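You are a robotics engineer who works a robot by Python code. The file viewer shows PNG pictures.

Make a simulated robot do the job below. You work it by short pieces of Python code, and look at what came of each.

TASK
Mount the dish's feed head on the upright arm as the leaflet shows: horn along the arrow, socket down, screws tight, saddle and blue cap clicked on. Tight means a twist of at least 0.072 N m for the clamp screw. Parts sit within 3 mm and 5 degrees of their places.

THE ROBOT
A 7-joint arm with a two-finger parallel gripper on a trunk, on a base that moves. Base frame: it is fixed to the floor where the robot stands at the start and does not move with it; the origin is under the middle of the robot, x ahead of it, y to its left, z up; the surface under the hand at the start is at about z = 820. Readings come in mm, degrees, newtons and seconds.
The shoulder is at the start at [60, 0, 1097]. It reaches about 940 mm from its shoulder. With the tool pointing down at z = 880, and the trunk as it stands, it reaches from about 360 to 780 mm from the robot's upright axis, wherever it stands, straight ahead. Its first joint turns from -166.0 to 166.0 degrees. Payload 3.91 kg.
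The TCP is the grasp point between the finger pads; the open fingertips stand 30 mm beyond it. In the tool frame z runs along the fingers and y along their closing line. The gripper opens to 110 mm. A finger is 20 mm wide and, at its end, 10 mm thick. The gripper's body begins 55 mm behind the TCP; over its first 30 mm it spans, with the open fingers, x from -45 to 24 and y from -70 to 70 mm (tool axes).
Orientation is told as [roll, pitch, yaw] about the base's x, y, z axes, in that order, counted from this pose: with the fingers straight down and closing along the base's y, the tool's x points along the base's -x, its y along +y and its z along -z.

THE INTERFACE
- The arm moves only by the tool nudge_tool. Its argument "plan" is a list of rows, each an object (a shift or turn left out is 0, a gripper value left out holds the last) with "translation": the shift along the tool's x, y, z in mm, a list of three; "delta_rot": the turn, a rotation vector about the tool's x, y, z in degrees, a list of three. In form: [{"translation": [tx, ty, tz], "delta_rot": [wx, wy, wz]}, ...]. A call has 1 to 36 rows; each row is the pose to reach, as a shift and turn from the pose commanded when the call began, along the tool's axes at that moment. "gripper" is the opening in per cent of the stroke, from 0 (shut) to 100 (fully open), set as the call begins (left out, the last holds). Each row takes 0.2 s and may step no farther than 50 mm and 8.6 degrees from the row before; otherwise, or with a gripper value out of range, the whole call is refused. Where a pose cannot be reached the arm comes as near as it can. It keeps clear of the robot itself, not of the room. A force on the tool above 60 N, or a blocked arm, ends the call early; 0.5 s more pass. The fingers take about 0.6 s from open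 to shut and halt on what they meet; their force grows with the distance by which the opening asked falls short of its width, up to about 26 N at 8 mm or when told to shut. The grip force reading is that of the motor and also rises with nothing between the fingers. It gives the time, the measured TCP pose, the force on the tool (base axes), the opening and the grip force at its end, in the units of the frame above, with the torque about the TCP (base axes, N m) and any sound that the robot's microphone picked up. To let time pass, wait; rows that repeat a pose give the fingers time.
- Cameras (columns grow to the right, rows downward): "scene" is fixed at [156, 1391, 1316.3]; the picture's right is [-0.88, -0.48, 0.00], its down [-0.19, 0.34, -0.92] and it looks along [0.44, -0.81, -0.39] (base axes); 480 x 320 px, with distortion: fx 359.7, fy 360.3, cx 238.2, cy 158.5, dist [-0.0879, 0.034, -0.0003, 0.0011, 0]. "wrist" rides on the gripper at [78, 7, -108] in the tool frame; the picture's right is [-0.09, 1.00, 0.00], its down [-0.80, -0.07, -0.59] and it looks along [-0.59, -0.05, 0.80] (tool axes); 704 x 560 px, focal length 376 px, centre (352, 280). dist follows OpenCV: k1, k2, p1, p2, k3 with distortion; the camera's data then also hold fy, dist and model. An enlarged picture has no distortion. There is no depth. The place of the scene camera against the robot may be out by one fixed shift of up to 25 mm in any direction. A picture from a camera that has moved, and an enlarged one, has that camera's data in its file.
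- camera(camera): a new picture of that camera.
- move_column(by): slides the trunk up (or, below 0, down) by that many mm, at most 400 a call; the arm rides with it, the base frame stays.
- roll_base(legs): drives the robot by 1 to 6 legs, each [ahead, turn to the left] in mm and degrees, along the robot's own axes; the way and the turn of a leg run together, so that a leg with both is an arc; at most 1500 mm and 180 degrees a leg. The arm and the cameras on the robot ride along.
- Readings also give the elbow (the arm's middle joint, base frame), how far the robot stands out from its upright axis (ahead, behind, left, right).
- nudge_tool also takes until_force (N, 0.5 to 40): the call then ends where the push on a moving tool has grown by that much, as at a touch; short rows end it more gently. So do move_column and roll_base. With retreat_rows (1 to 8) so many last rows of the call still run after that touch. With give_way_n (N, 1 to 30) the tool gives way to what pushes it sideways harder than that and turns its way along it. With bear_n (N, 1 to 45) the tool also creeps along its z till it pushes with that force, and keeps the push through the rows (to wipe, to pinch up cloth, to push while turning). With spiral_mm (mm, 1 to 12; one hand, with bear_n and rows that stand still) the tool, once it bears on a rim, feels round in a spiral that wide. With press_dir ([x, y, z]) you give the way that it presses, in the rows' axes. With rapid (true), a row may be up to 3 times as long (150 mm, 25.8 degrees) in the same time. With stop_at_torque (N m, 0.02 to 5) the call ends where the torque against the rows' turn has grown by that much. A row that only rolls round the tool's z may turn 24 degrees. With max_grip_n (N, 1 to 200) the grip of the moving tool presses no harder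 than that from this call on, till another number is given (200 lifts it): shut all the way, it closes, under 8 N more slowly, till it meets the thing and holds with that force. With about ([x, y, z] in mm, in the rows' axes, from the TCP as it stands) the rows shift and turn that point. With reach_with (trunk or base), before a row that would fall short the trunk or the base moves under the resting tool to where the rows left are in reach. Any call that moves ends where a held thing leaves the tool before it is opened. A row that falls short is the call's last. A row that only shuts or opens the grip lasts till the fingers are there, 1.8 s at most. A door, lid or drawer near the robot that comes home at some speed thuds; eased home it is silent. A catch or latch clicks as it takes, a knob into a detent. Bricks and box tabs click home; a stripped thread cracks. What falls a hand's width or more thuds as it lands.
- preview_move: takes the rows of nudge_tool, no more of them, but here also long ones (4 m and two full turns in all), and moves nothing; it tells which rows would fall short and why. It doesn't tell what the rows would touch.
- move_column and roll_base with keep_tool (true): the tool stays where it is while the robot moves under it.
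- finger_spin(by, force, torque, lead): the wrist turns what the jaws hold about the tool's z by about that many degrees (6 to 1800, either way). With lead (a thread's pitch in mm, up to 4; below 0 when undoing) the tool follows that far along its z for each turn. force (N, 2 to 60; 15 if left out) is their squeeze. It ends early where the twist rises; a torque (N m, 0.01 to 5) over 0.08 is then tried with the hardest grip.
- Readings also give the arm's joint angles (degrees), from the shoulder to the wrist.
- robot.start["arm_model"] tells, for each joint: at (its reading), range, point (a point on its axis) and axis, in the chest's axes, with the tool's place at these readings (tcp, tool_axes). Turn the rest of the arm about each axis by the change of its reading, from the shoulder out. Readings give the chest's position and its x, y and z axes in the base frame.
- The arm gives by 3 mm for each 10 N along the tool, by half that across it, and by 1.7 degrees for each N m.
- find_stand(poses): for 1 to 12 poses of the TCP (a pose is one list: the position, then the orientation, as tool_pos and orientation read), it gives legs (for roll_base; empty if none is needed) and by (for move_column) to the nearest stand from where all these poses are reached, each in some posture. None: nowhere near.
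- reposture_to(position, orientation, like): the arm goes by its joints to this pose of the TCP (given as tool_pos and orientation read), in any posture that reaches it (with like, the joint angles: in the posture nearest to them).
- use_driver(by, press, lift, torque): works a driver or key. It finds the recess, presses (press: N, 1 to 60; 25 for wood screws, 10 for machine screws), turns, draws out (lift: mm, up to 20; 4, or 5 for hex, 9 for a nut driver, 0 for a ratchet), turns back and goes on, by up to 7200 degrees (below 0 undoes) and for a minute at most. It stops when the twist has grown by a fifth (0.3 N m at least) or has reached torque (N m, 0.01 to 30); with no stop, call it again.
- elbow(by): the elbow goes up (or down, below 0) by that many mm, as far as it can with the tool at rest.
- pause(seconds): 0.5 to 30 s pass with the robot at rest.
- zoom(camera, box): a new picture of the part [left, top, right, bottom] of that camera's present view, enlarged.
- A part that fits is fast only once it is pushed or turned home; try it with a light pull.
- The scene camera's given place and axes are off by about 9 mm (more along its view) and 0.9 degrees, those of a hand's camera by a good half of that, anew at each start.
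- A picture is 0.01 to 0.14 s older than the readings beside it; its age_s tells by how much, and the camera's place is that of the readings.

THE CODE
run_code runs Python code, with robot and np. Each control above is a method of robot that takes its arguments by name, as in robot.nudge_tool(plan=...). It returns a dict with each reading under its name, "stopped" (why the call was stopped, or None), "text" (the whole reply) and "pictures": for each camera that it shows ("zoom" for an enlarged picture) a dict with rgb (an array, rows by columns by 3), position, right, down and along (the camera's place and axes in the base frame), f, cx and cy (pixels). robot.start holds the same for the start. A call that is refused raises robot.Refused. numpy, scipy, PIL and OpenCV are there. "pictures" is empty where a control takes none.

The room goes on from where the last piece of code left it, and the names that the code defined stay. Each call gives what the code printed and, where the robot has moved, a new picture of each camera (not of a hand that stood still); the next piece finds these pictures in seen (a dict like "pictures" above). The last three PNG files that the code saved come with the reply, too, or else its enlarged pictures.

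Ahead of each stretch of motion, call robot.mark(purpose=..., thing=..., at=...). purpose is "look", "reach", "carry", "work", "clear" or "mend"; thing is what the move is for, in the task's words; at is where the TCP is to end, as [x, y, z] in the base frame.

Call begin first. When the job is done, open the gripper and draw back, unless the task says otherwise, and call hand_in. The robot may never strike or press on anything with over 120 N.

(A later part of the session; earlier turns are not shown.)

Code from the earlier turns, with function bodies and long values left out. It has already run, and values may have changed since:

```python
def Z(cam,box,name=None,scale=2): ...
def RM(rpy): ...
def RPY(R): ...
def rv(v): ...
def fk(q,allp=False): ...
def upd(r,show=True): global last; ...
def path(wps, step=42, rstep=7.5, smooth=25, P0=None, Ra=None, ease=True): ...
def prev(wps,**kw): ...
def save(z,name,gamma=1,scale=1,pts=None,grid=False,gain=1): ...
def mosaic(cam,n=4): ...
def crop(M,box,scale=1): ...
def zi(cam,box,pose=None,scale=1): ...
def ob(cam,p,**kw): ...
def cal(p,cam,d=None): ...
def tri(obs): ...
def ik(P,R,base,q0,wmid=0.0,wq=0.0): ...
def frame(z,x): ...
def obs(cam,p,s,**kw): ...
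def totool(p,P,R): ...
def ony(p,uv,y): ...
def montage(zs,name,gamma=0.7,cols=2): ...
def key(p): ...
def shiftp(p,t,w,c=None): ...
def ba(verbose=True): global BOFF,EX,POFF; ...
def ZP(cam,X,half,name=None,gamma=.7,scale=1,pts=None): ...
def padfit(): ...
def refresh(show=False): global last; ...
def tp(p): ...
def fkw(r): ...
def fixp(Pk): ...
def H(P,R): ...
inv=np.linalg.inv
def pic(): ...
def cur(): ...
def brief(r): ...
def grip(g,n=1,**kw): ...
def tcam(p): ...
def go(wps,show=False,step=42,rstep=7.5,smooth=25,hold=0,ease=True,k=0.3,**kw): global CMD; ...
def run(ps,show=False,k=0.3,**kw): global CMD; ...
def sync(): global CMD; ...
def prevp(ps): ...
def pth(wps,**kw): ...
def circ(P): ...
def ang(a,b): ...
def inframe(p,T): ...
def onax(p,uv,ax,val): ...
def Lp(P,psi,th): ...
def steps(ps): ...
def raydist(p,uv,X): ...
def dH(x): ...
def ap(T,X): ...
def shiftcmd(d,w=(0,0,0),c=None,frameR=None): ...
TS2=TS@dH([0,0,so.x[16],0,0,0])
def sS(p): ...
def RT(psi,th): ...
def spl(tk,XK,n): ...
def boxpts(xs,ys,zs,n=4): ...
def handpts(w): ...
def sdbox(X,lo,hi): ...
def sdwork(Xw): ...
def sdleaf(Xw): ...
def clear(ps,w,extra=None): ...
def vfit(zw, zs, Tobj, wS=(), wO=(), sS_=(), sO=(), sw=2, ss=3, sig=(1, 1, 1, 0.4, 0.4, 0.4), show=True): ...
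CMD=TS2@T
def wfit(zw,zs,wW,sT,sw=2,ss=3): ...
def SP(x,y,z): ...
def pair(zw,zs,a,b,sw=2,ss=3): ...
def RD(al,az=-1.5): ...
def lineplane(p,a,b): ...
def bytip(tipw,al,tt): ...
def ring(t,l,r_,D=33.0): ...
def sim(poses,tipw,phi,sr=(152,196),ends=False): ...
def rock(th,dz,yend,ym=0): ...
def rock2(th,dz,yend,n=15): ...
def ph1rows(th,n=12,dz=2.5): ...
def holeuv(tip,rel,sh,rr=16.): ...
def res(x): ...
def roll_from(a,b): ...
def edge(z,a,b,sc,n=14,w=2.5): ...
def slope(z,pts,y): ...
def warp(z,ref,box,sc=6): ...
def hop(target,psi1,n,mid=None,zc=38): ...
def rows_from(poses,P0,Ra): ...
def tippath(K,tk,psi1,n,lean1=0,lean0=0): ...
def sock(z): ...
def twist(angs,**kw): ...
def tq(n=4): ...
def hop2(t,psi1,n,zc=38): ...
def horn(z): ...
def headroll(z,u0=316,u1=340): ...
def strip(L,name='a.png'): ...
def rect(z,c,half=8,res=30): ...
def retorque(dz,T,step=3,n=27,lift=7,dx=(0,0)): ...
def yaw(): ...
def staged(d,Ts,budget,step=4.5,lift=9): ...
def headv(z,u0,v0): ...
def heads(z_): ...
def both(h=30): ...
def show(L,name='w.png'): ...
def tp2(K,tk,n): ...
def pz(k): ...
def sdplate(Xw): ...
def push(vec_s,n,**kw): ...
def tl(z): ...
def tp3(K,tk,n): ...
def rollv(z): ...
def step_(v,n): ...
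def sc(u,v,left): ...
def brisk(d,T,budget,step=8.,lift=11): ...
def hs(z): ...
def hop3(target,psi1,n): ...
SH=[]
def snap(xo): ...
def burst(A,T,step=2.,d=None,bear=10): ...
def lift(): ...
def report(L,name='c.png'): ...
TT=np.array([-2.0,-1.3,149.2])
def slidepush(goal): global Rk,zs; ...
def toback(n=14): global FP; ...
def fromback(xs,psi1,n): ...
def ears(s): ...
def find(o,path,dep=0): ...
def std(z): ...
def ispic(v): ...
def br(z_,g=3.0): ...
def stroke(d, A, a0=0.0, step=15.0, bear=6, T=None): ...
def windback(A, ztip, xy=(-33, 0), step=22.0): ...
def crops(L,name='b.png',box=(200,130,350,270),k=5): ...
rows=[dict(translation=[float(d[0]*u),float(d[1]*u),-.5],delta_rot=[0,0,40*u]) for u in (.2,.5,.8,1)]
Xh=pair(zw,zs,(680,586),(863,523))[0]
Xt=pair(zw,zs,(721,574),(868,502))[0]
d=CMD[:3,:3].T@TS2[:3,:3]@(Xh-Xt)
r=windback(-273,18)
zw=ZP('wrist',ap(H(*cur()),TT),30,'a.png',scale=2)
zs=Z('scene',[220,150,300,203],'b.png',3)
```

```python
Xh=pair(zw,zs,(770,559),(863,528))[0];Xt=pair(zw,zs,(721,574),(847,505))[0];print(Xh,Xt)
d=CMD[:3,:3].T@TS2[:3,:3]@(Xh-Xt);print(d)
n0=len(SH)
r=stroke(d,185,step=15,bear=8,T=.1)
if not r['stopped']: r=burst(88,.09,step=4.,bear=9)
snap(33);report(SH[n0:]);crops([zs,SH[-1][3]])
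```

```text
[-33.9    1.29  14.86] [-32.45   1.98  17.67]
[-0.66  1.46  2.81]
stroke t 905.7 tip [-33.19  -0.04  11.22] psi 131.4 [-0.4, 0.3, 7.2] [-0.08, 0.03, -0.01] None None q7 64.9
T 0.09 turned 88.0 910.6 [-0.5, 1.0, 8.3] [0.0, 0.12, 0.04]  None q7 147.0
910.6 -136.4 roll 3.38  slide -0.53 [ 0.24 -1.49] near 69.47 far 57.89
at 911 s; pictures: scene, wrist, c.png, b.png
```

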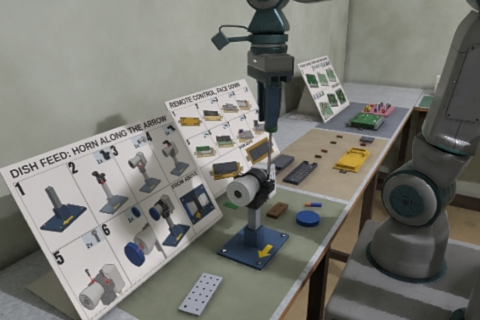

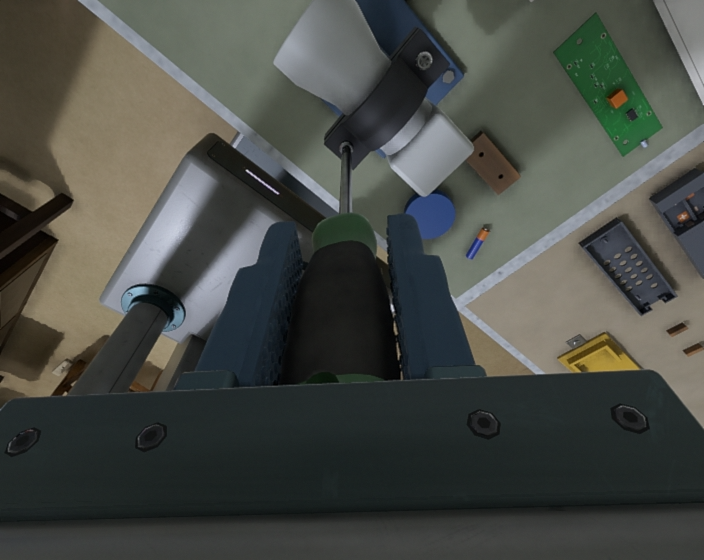

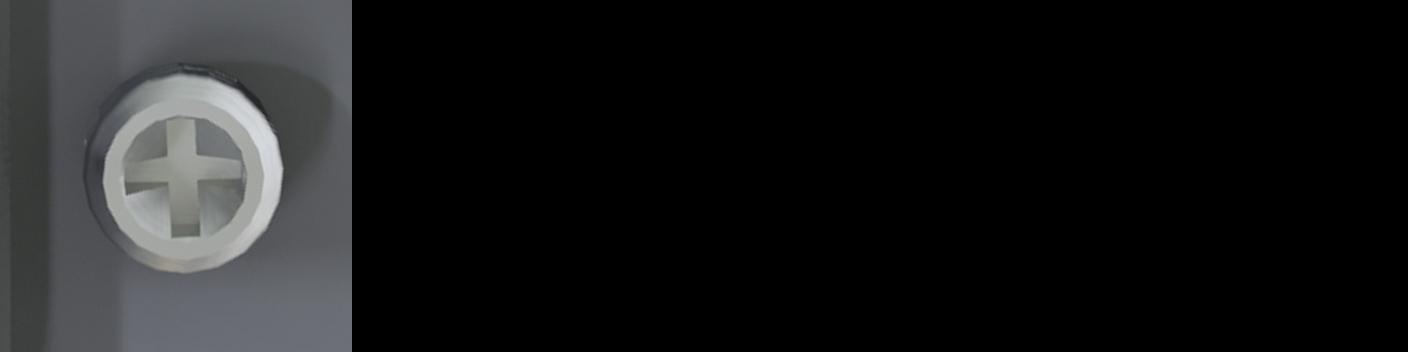

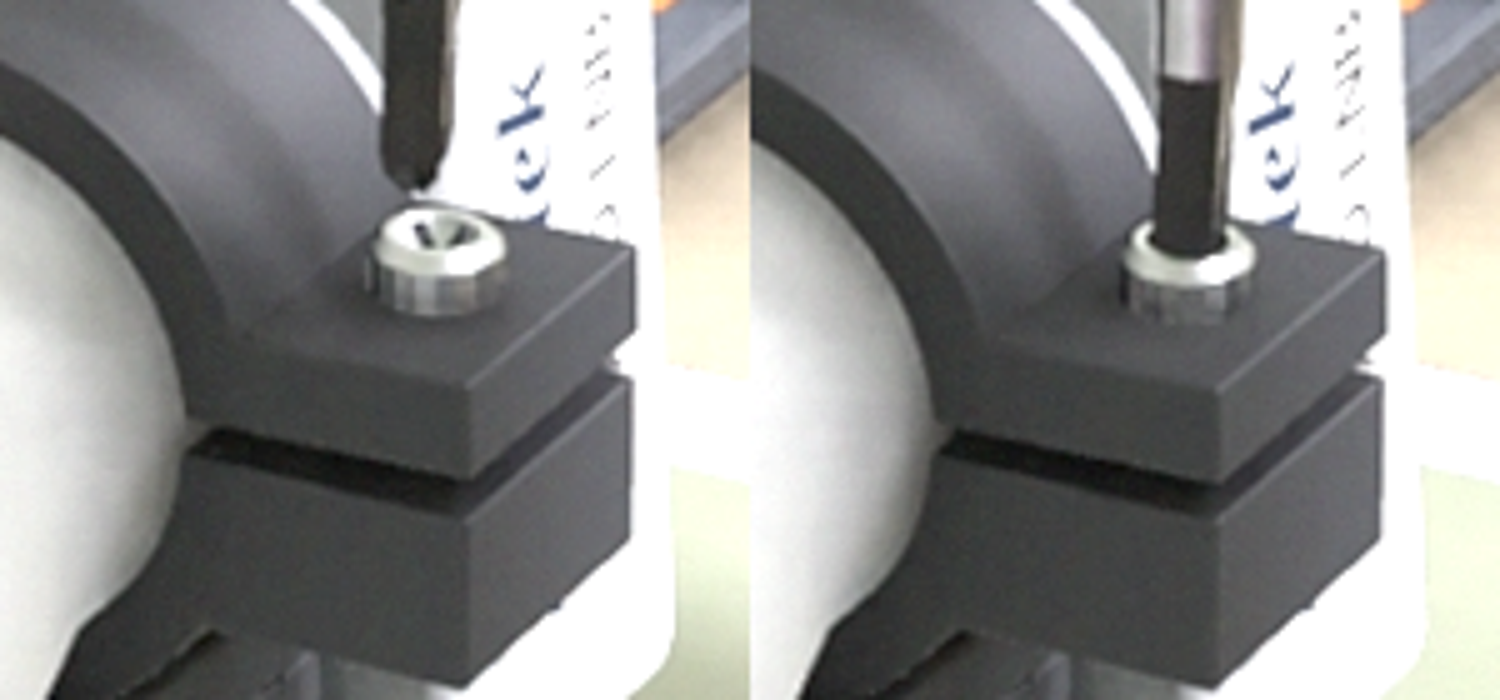

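```python
sync();f0=ap(inv(TS2),ap(CMD,TT));p0=yaw()%360
K=[np.r_[f0,p0,0,0],[f0[0],f0[1],20,p0+3,0,0],[-33,-12,25,p0+25,0,0],[-33.5,-27,8,p0+60,0,0],[-32.5,-30,-35,p0+110,0,0],[-29.5,-30,-47,p0+130,0,0]]
ps=tp3(K,[0,2,4,6.5,9.5,12],12);print(steps(ps));pr=prevp(ps);assert 'every row' in pr['text']
robot.mark(purpose='mend',thing='feed head',at=[float(v) for v in ps[-1][0]])
r=run(ps,k=1);zs=Z('scene',[220,150,300,203],'b.png',3);print(headroll(zs,320,342),hs(zs),heads(zs),ap(inv(TS2),ap(H(*cur()),TT)))
zw=ZP('wrist',ap(H(*cur()),TT),60,'a.png',scale=1)
```

```text
(np.float64(16.46602616129053), np.float64(18.44938717802306))
12 every row is in reach
Traceback (most recent call last):
  File "code272", line 5, in <module>
    r=run(ps,k=1);zs=Z('scene',[220,150,300,203],'b.png',3);print(headroll(zs,320,342),hs(zs),heads(zs),ap(inv(TS2),ap(H(*cur()),TT)))
  File "code34", line 14, in run
    r=upd(robot.nudge_tool(plan=rows,**kw),show)
          ~~~~~~~~~~~~~~~~^^^^^^^^^^^^^^^^
Refused: row 4 steps farther than a row can; nothing moved
at 913 s; pictures: scene, wrist
```

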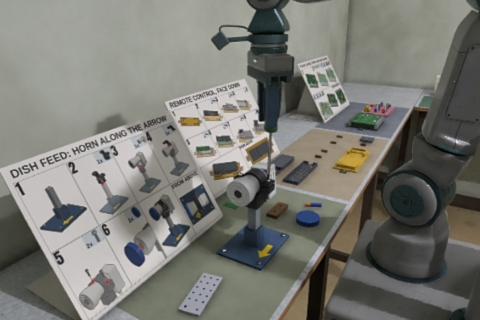

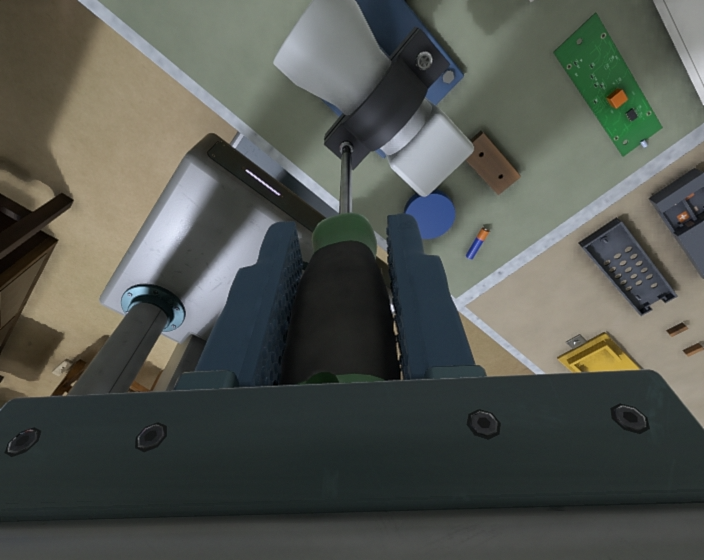

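```python
K=[np.r_[f0,p0,0,0],[f0[0],f0[1],20,p0+4,0,0],[-33,-12,25,p0+24,0,0],[-33.5,-27,8,p0+55,0,0],[-32.5,-30,-35,p0+94,0,0],[-29.5,-30,-47,p0+122,0,0]]
ps=tp3(K,[0,2,5,9,14,18],18);print(steps(ps));pr=prevp(ps);assert 'every row' in pr['text'] and steps(ps)[1]<8.6
robot.mark(purpose='mend',thing='feed head',at=[float(v) for v in ps[-1][0]])
r=run(ps,k=1);zs=Z('scene',[220,150,300,203],'b.png',3);print(headroll(zs,320,342),hs(zs),heads(zs),ap(inv(TS2),ap(H(*cur()),TT)))
zw=ZP('wrist',ap(H(*cur()),TT),60,'a.png',scale=1)
```

```text
(np.float64(10.350219376648457), np.float64(7.938477416618389))
18 every row is in reach
t 920.1 pos [ 440.67  747.9  1075.67] ori [  11.86   -0.51 -104.12] F [-0.1, 0.4, -0.1] T [0.0, -0.02, -0.02] w 32.8 g 26.6 stop None {}
  q [-6.1, -14.4, 10.5, 122.0, 2.3, 72.3, 28.0] elbow [105.6, 665.2, 1351.6] chest z 977.1
roll 3.58  slide -0.51 [ 0.26 -1.5 ] near 69.37 far 57.90 [-30.66 -30.14 -52.44]
at 920 s; pictures: scene, wrist, b.png, a.png
```

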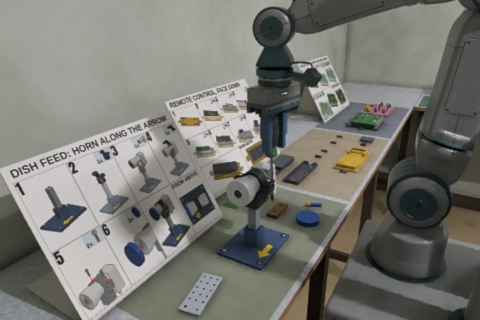

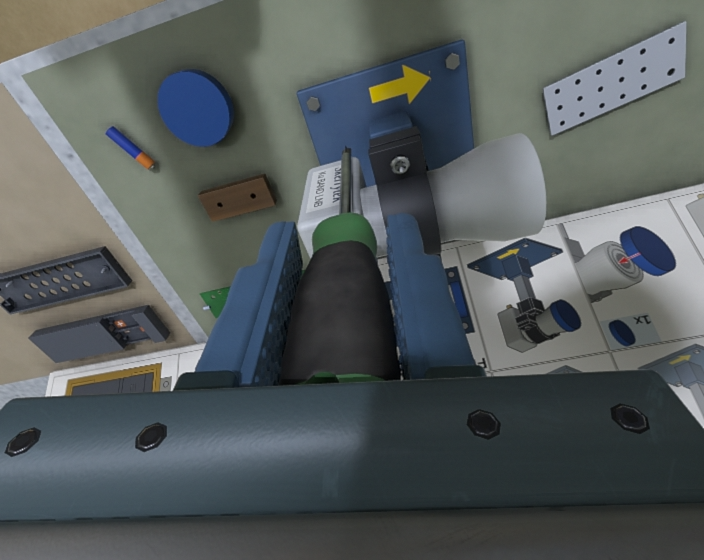

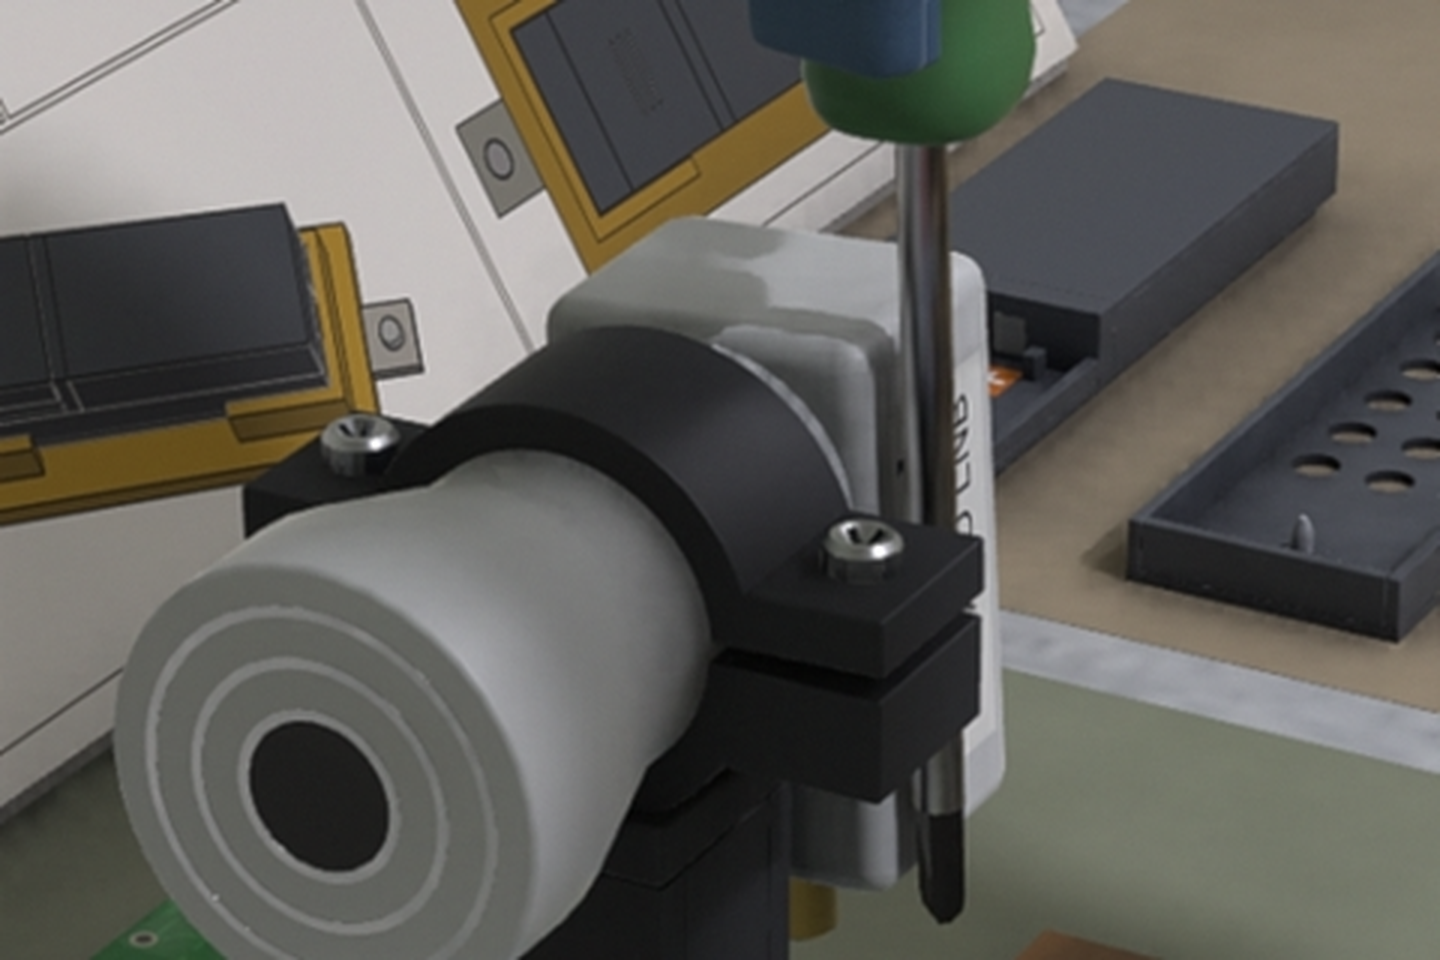

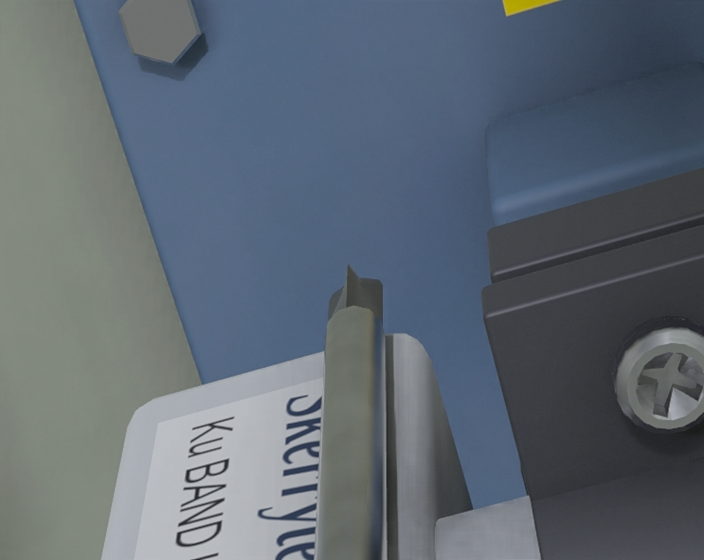

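```python
sync();f0=ap(inv(TS2),ap(CMD,TT));p0=yaw()%360
ps=tp3([np.r_[f0,p0,0,0],np.r_[f0+[2,0,0],p0,0,-2.6],np.r_[f0+[4.6,0,0],p0,0,-3]],[0,3,7],7)
r=run(ps,k=1);zs=Z('scene',[220,150,300,203],'b.png',3);print(headroll(zs,320,342),hs(zs),heads(zs),ap(inv(TS2),ap(H(*cur()),TT)))
```

```text
t 921.8 pos [ 435.5   746.64 1075.69] ori [  15.16    0.52 -104.21] F [0.6, 0.0, -0.3] T [0.03, 0.02, 0.02] w 32.8 g 25.9 stop None {}
  q [-6.2, -17.0, 10.7, 124.2, 2.2, 69.5, 28.4] elbow [86.9, 664.7, 1351.1] chest z 977.1
roll 1.30  slide 0.56 [-0.45 -1.56] near 69.37 far 57.93 [-26.63 -30.41 -51.92]
at 922 s; pictures: scene, wrist, b.png
```

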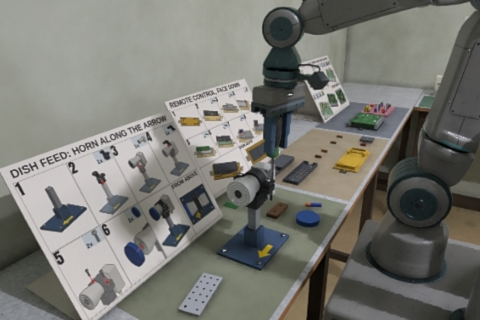

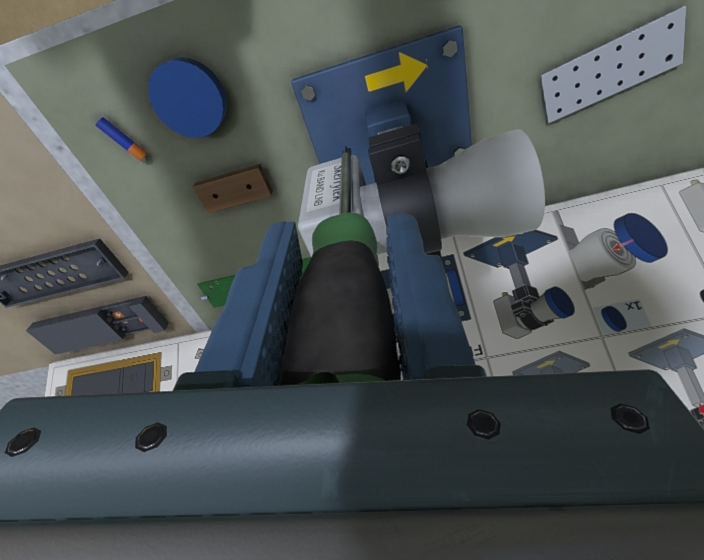

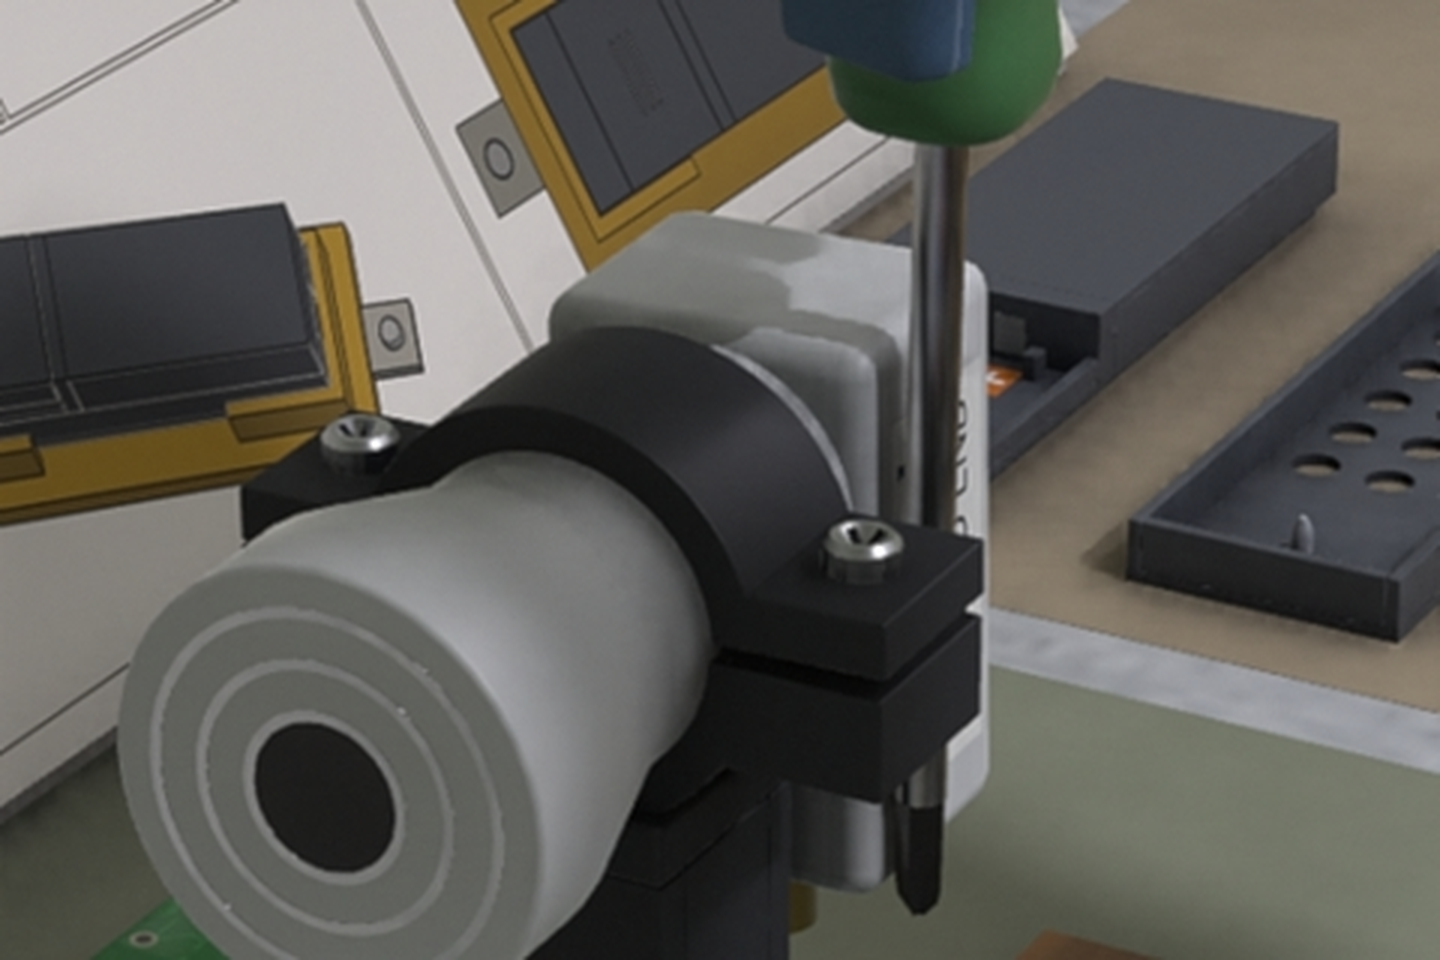

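```python
f0=ap(inv(TS2),ap(CMD,TT));p0=yaw()%360
K=[np.r_[f0,p0,0,-3],np.r_[f0+[1.0,0,0],p0,0,-3],np.r_[f0+[1.1,0,0],p0,0,-3],[-33,-30,-38,p0+12,0,-2],[-34,-27,8,p0+58,0,0],[-33,-14,25,p0+103,0,0],[-33,-2,23,p0+137,0,0],[-33,0.3,18,316.5,0,0]]
ps=tp3(K,[0,2,3,6,12,18,23,26],26);print(steps(ps));pr=prevp(ps);assert 'every row' in pr['text'] and steps(ps)[1]<8.6
robot.mark(purpose='mend',thing='feed head',at=[float(v) for v in ps[2][0]])
r=run(ps[:3],k=0)
robot.mark(purpose='reach',thing='clamp screw',at=[float(v) for v in ps[-1][0]])
r=run(ps[3:],k=1)
zw=ZP('wrist',ap(H(*cur()),TT),30,'a.png',scale=2);zs=Z('scene',[220,150,300,203],'b.png',3)
print(headroll(zs),hs(zs),heads(zs))
```

```text
(np.float64(9.108017002061985), np.float64(8.477302317086052))
26 every row is in reach
t 923.0 pos [ 437.53  746.56 1076.05] ori [  15.12    0.46 -104.19] F [-0.8, -0.3, -1.2] T [0.01, 0.03, 0.0] w 32.8 g 26.9 stop None {}
  q [-6.1, -16.8, 10.6, 124.1, 2.1, 69.4, 28.3] elbow [91.1, 664.1, 1348.5] chest z 977.1
t 928.2 pos [ 444.03  771.95 1146.61] ori [12.1   0.17 46.37] F [-0.8, -1.0, -1.3] T [-0.04, 0.0, -0.02] w 32.8 g 26.0 stop None {}
  q [-32.1, -13.7, -6.9, 110.1, -1.6, 83.8, -112.5] elbow [117.6, 632.6, 1353.9] chest z 977.1
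roll -0.48  slide 0.54 [-0.48 -1.44] near 69.37 far 57.92
at 928 s; pictures: scene, wrist, a.png, b.png
```

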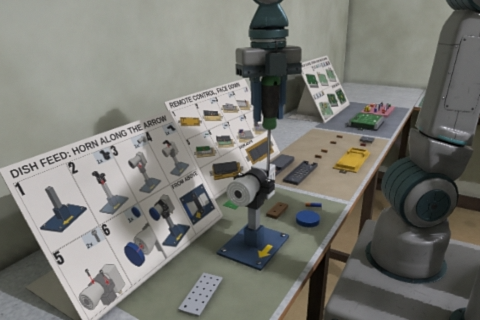

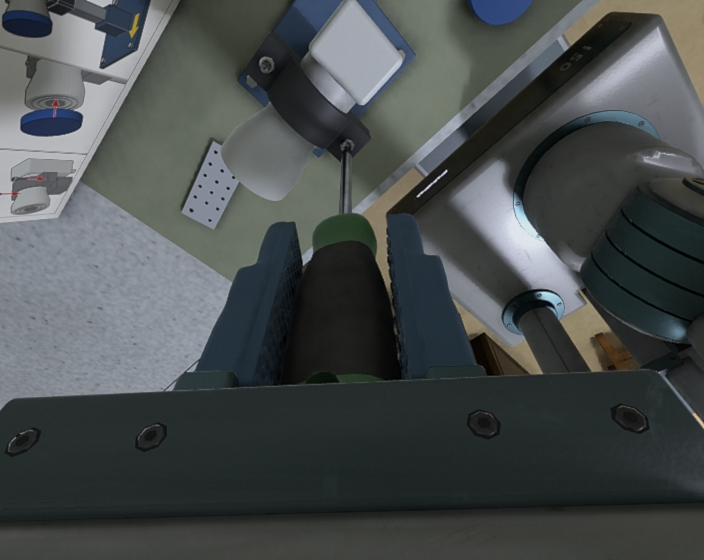

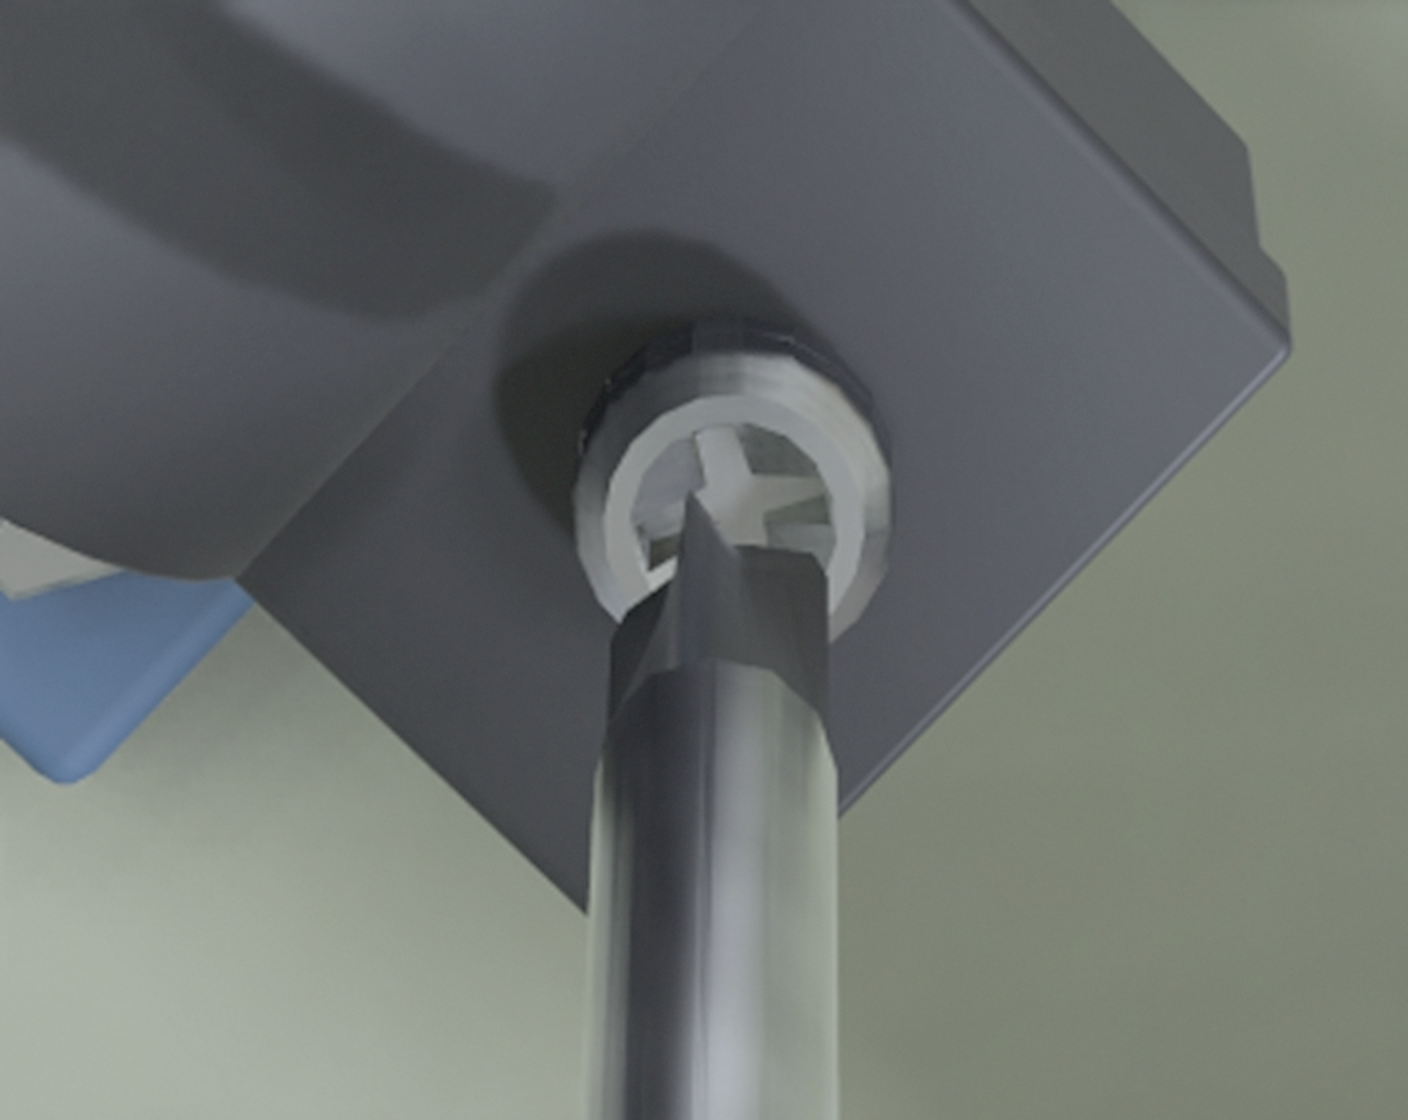

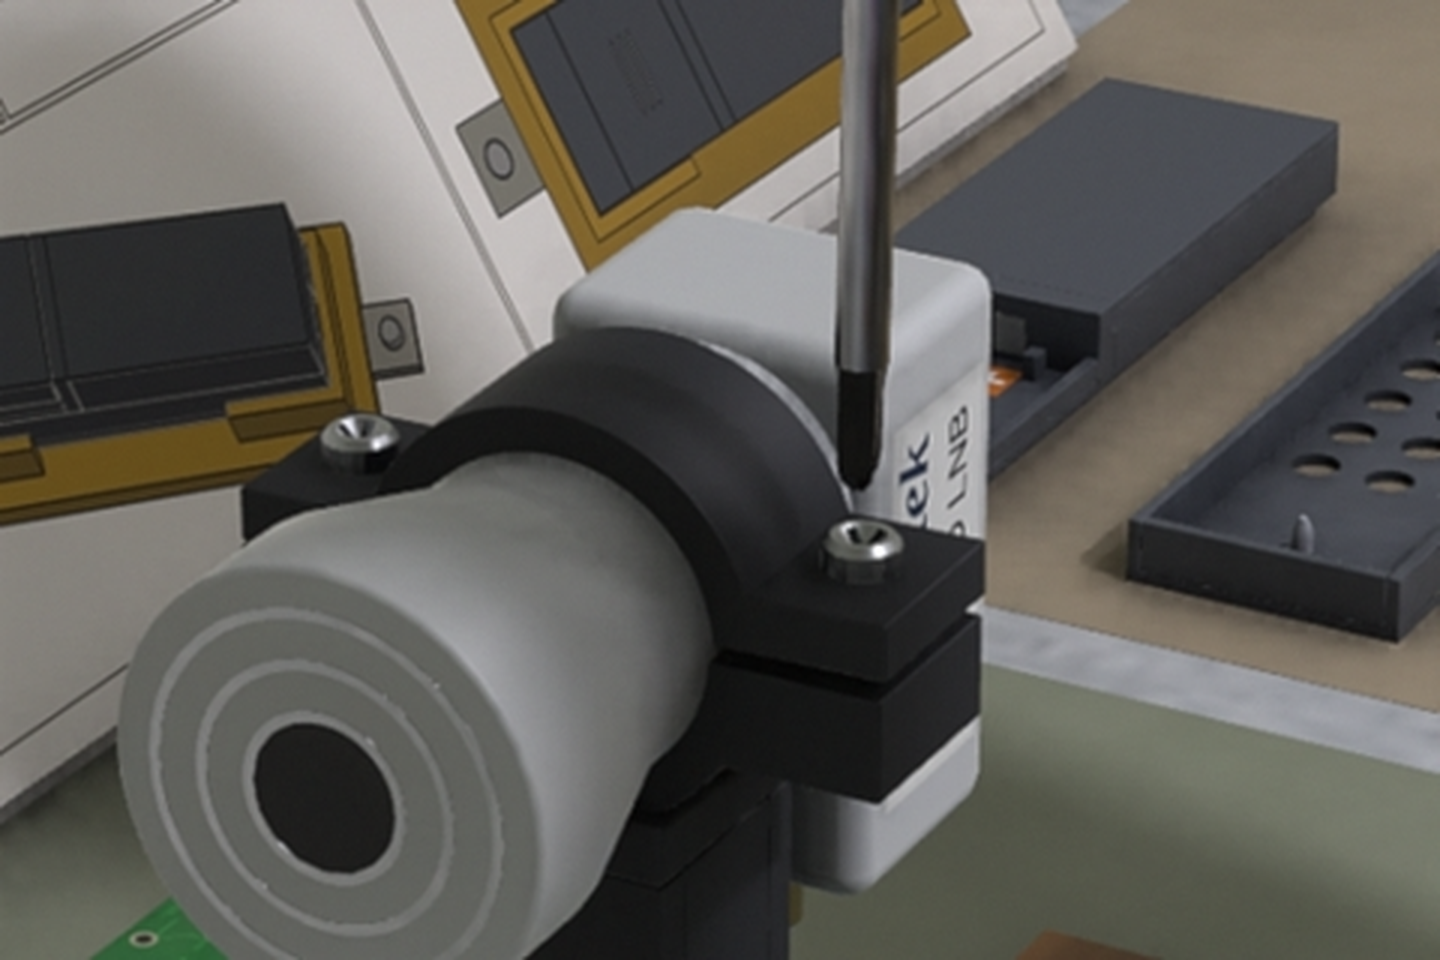

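```python
Xh=pair(zw,zs,(735,528),(863,534))[0];Xt=pair(zw,zs,(721,565),(859,491))[0];print(Xh,Xt)
d=CMD[:3,:3].T@TS2[:3,:3]@(Xh-Xt);print(d)
robot.mark(purpose='work',thing='clamp screw',at=[float(v) for v in SP(-33,0,159)])
n0=len(SH)
r=burst(128,.09,step=4.,d=d,bear=9);snap(33)
if not r['stopped']: r=burst(144,.09,step=4.,bear=9);snap(33)
report(SH[n0:]);crops([zs,SH[-1][3]])
```

```text
[-32.45  -1.01  12.81] [-31.79  -1.2   17.91]
[-0.61  0.26  5.1 ]
T 0.09 turned 127.7 935.8 [-1.0, -1.5, 8.4] [-0.11, 0.15, 0.01]  None q7 10.9
T 0.09 turned 144.0 943.6 [-1.3, 0.5, 8.7] [-0.01, 0.21, -0.03]  None q7 147.5
935.8 8.3 roll -0.30  slide 0.22 [-0.32 -1.38] near 69.74 far 57.92
943.6 -135.7 roll -0.17  slide -0.39 [ 0.12 -1.26] near 70.05 far 57.89
at 944 s; pictures: scene, wrist, c.png, b.png
```

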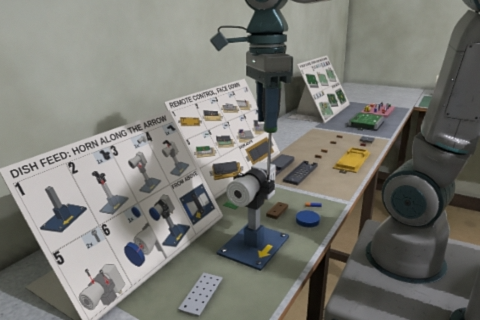

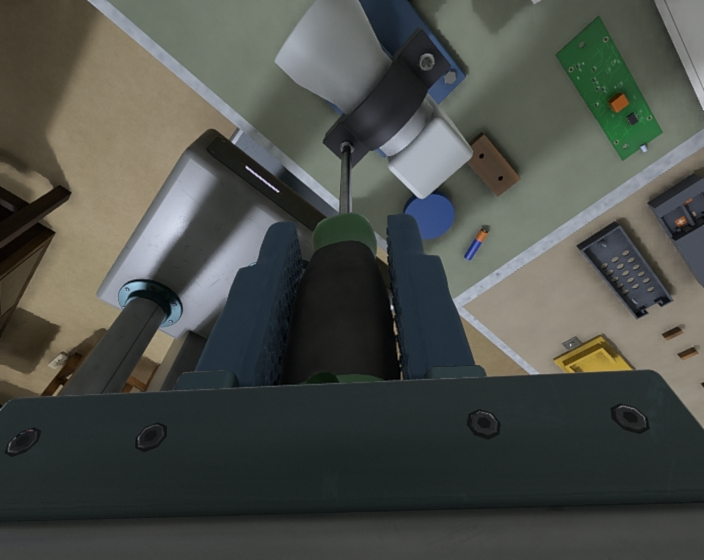

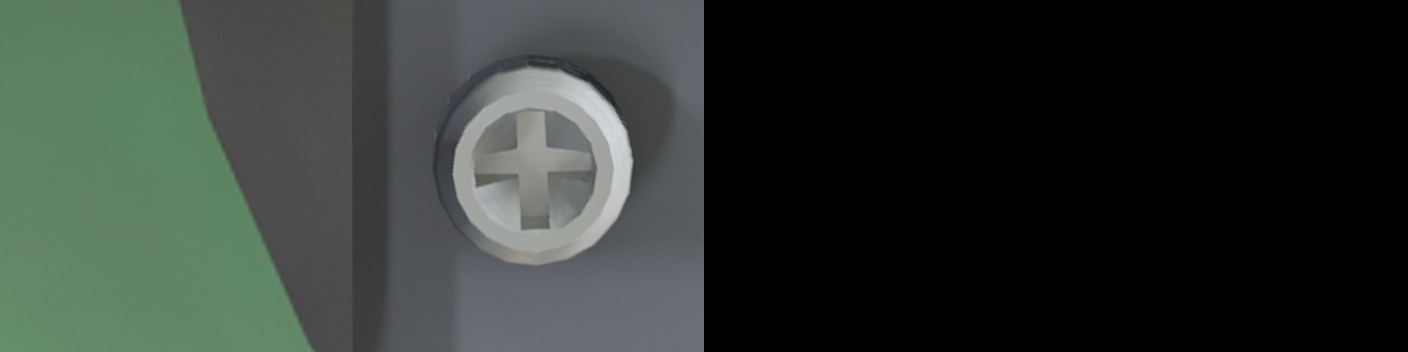

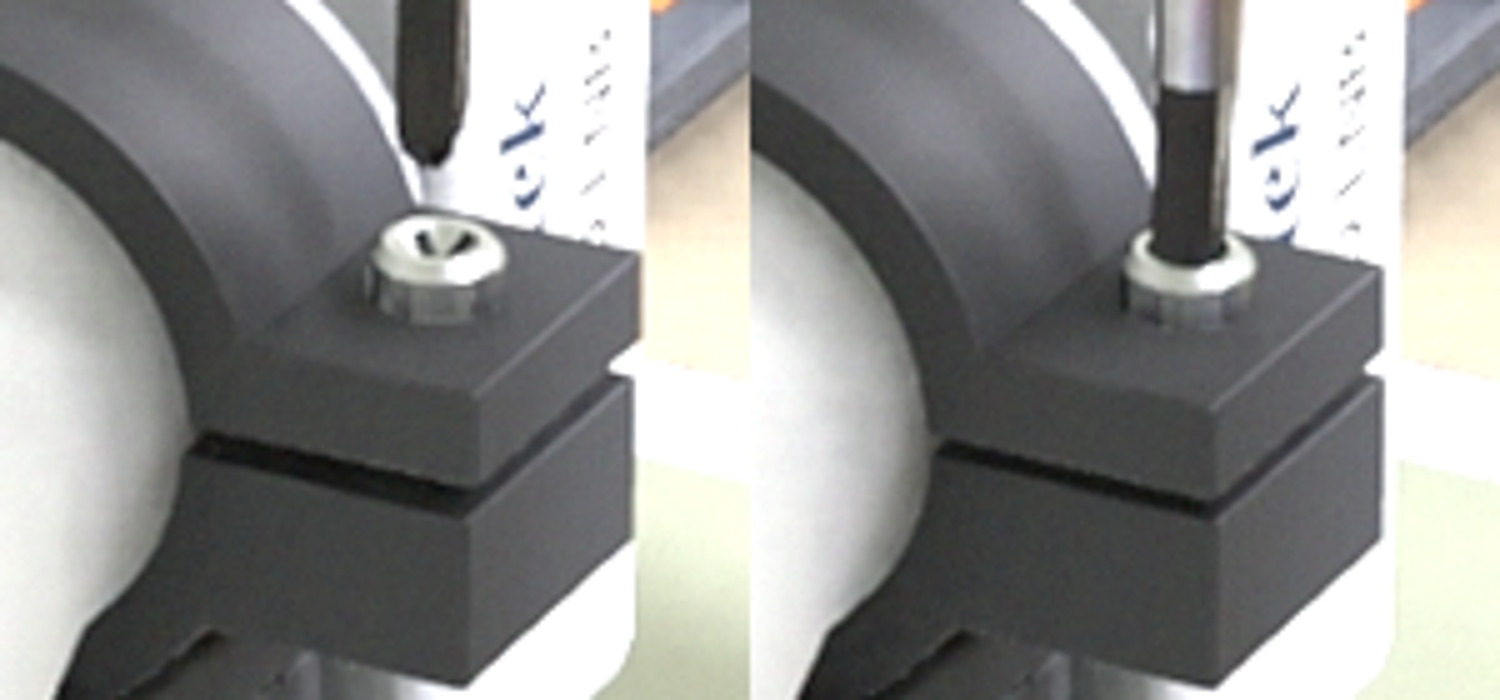

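```python
r=windback(-273,16.5)
zw=ZP('wrist',ap(H(*cur()),TT),30,'a.png',scale=2);zs=Z('scene',[220,150,300,203],'b.png',3)
print(headroll(zs),hs(zs),heads(zs))
```

```text
back t 947.4 tip [-31.51   0.77  15.23] psi 317.2 [0.0, -0.1, 137.2] [1.2, 0.7, -0.2] None None q7 -113.9
roll -0.18  slide -0.37 [ 0.18 -1.25] near 69.99 far 57.93
at 947 s; pictures: scene, wrist, a.png, b.png
```

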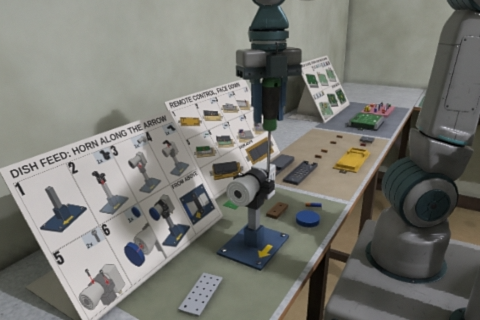

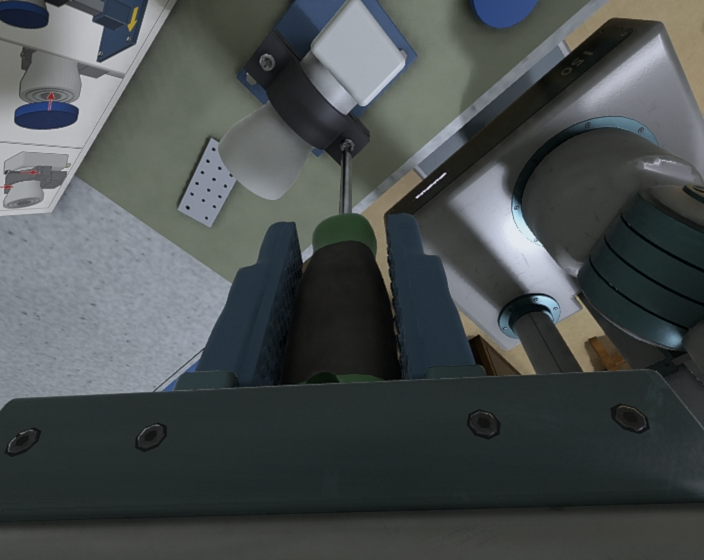

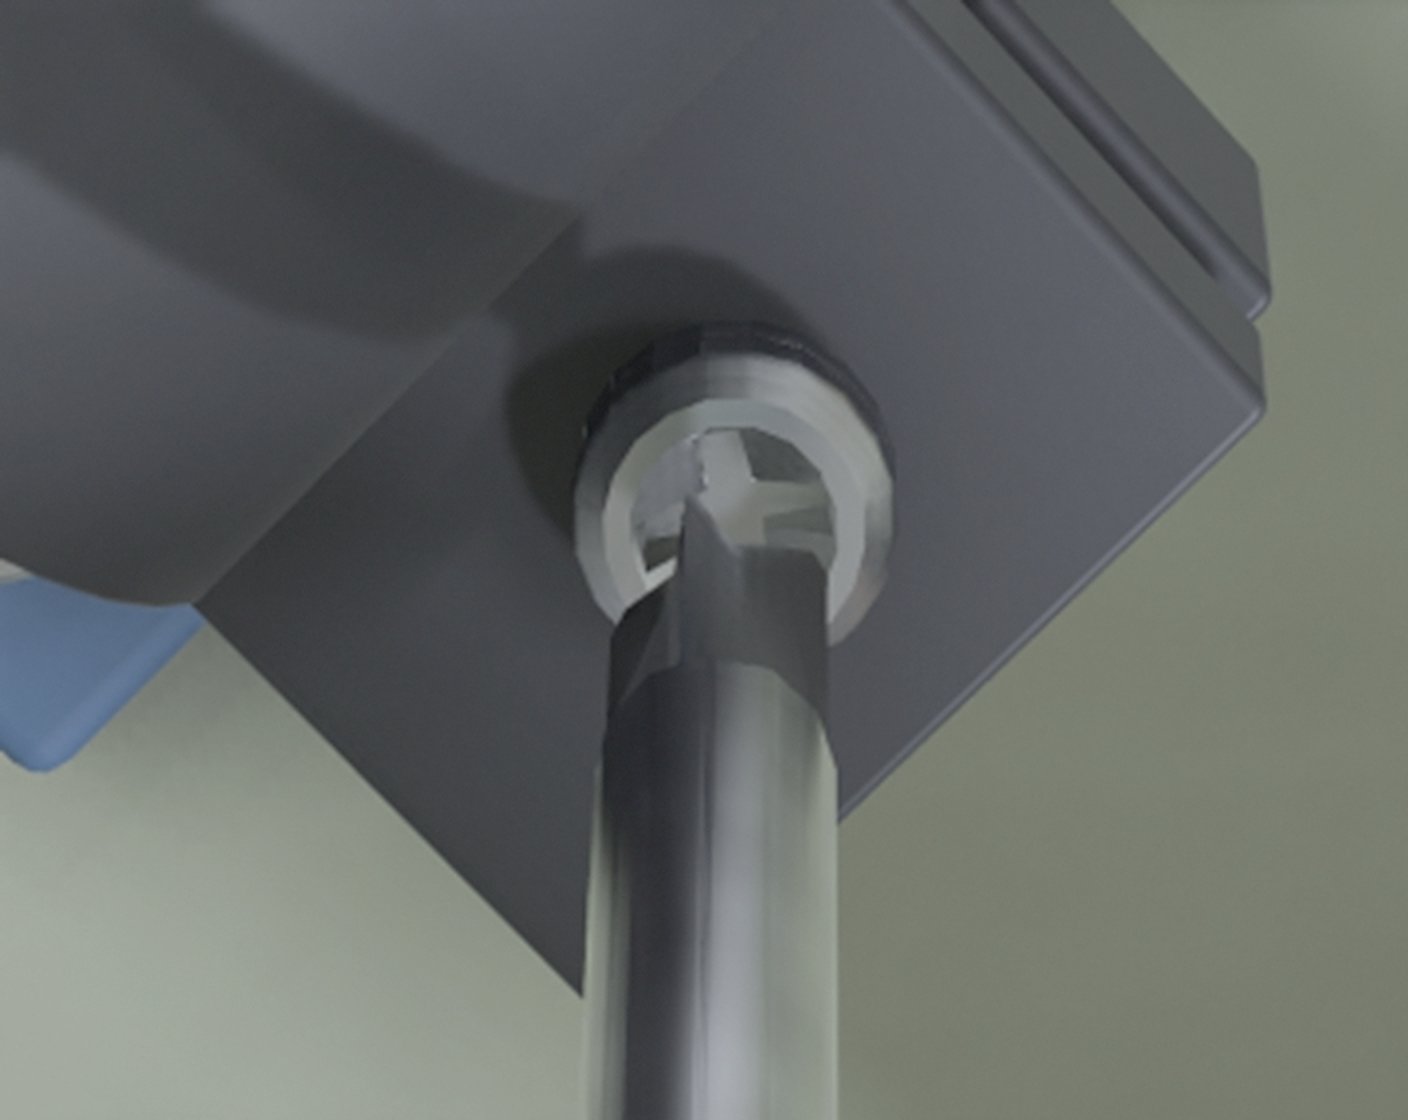

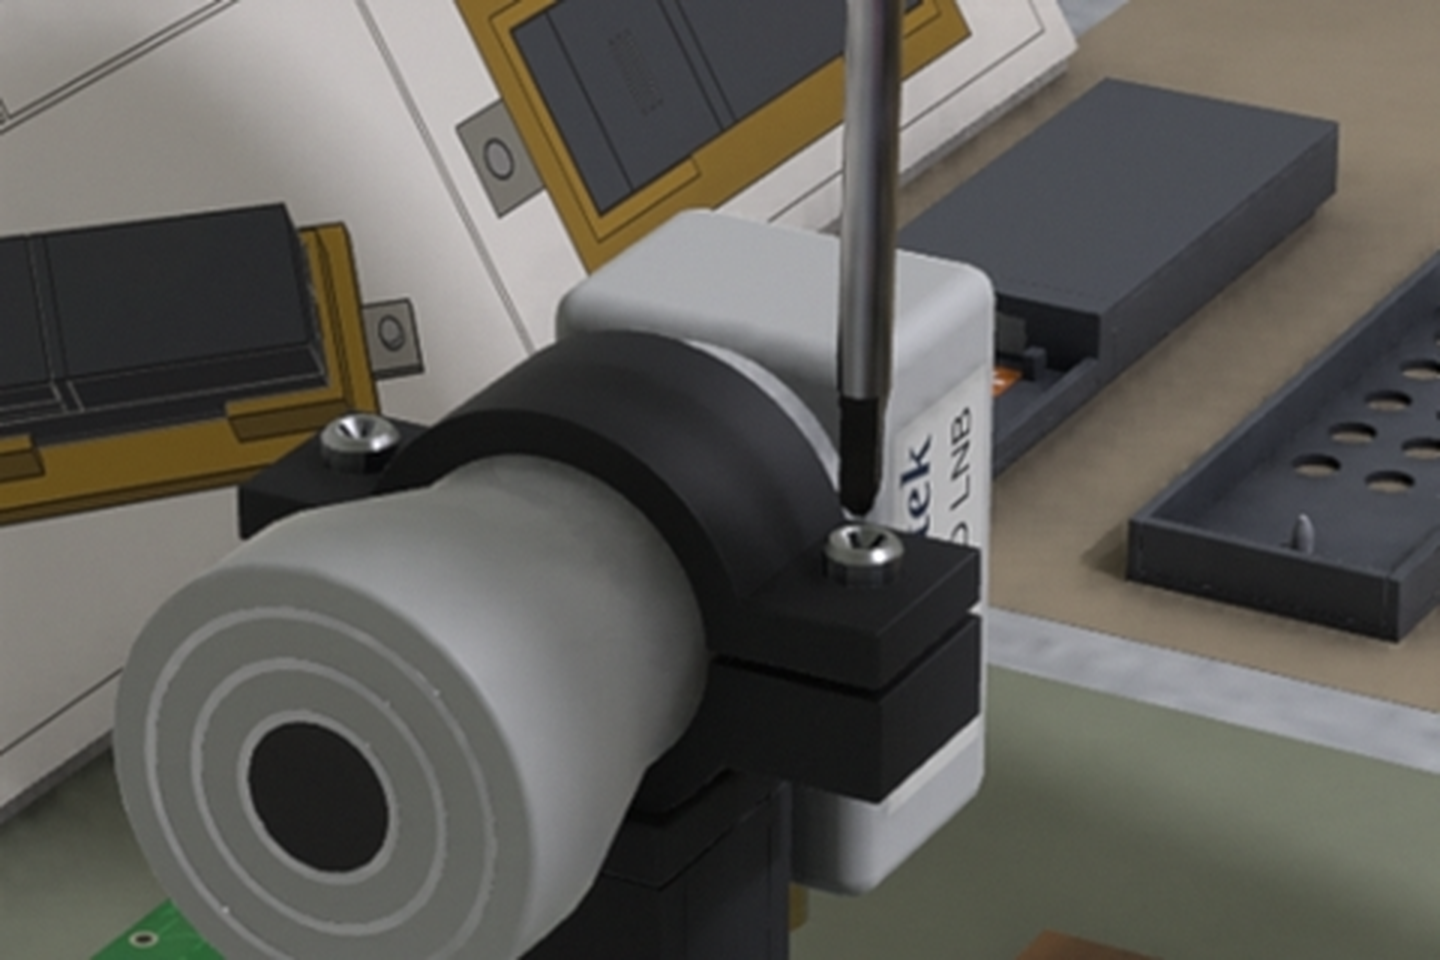

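```python
Xh=pair(zw,zs,(735,533),(863,540))[0];Xt=pair(zw,zs,(721,565),(860,517))[0];print(Xh,Xt)
d=CMD[:3,:3].T@TS2[:3,:3]@(Xh-Xt);print(d)
n0=len(SH)
r=burst(128,.09,step=4.,d=d,bear=9);snap(33)
if not r['stopped']: r=burst(100,.09,step=4.,bear=9);snap(33)
if not r['stopped']: r=burst(48,.09,step=3.,bear=9);snap(33)
report(SH[n0:]);crops([zs,SH[-1][3]])
```

```text
[-32.62   0.02  12.51] [-32.34   0.25  15.39]
[-0.07  0.35  2.88]
T 0.09 turned 127.7 955.1 [-1.8, -1.5, 7.3] [-0.1, 0.13, 0.03]  None q7 9.8
T 0.09 turned 100.2 960.8 [-0.4, -0.3, 8.4] [-0.13, 0.17, 0.02]  None q7 105.3
T 0.09 turned 47.8 964.8 [-1.7, 0.2, 6.5] [0.05, 0.09, 0.0]  None q7 149.7
955.1 9.5 roll -0.18  slide -0.38 [ 0.15 -1.09] near 70.34 far 57.90
960.8 -90.7 roll -0.48  slide -0.26 [ 0.01 -0.87] near 70.50 far 57.90
964.8 -138.5 roll -1.30  slide -0.29 [-0.06 -0.83] near 70.61 far 57.89
at 965 s; pictures: scene, wrist, c.png, b.png
```

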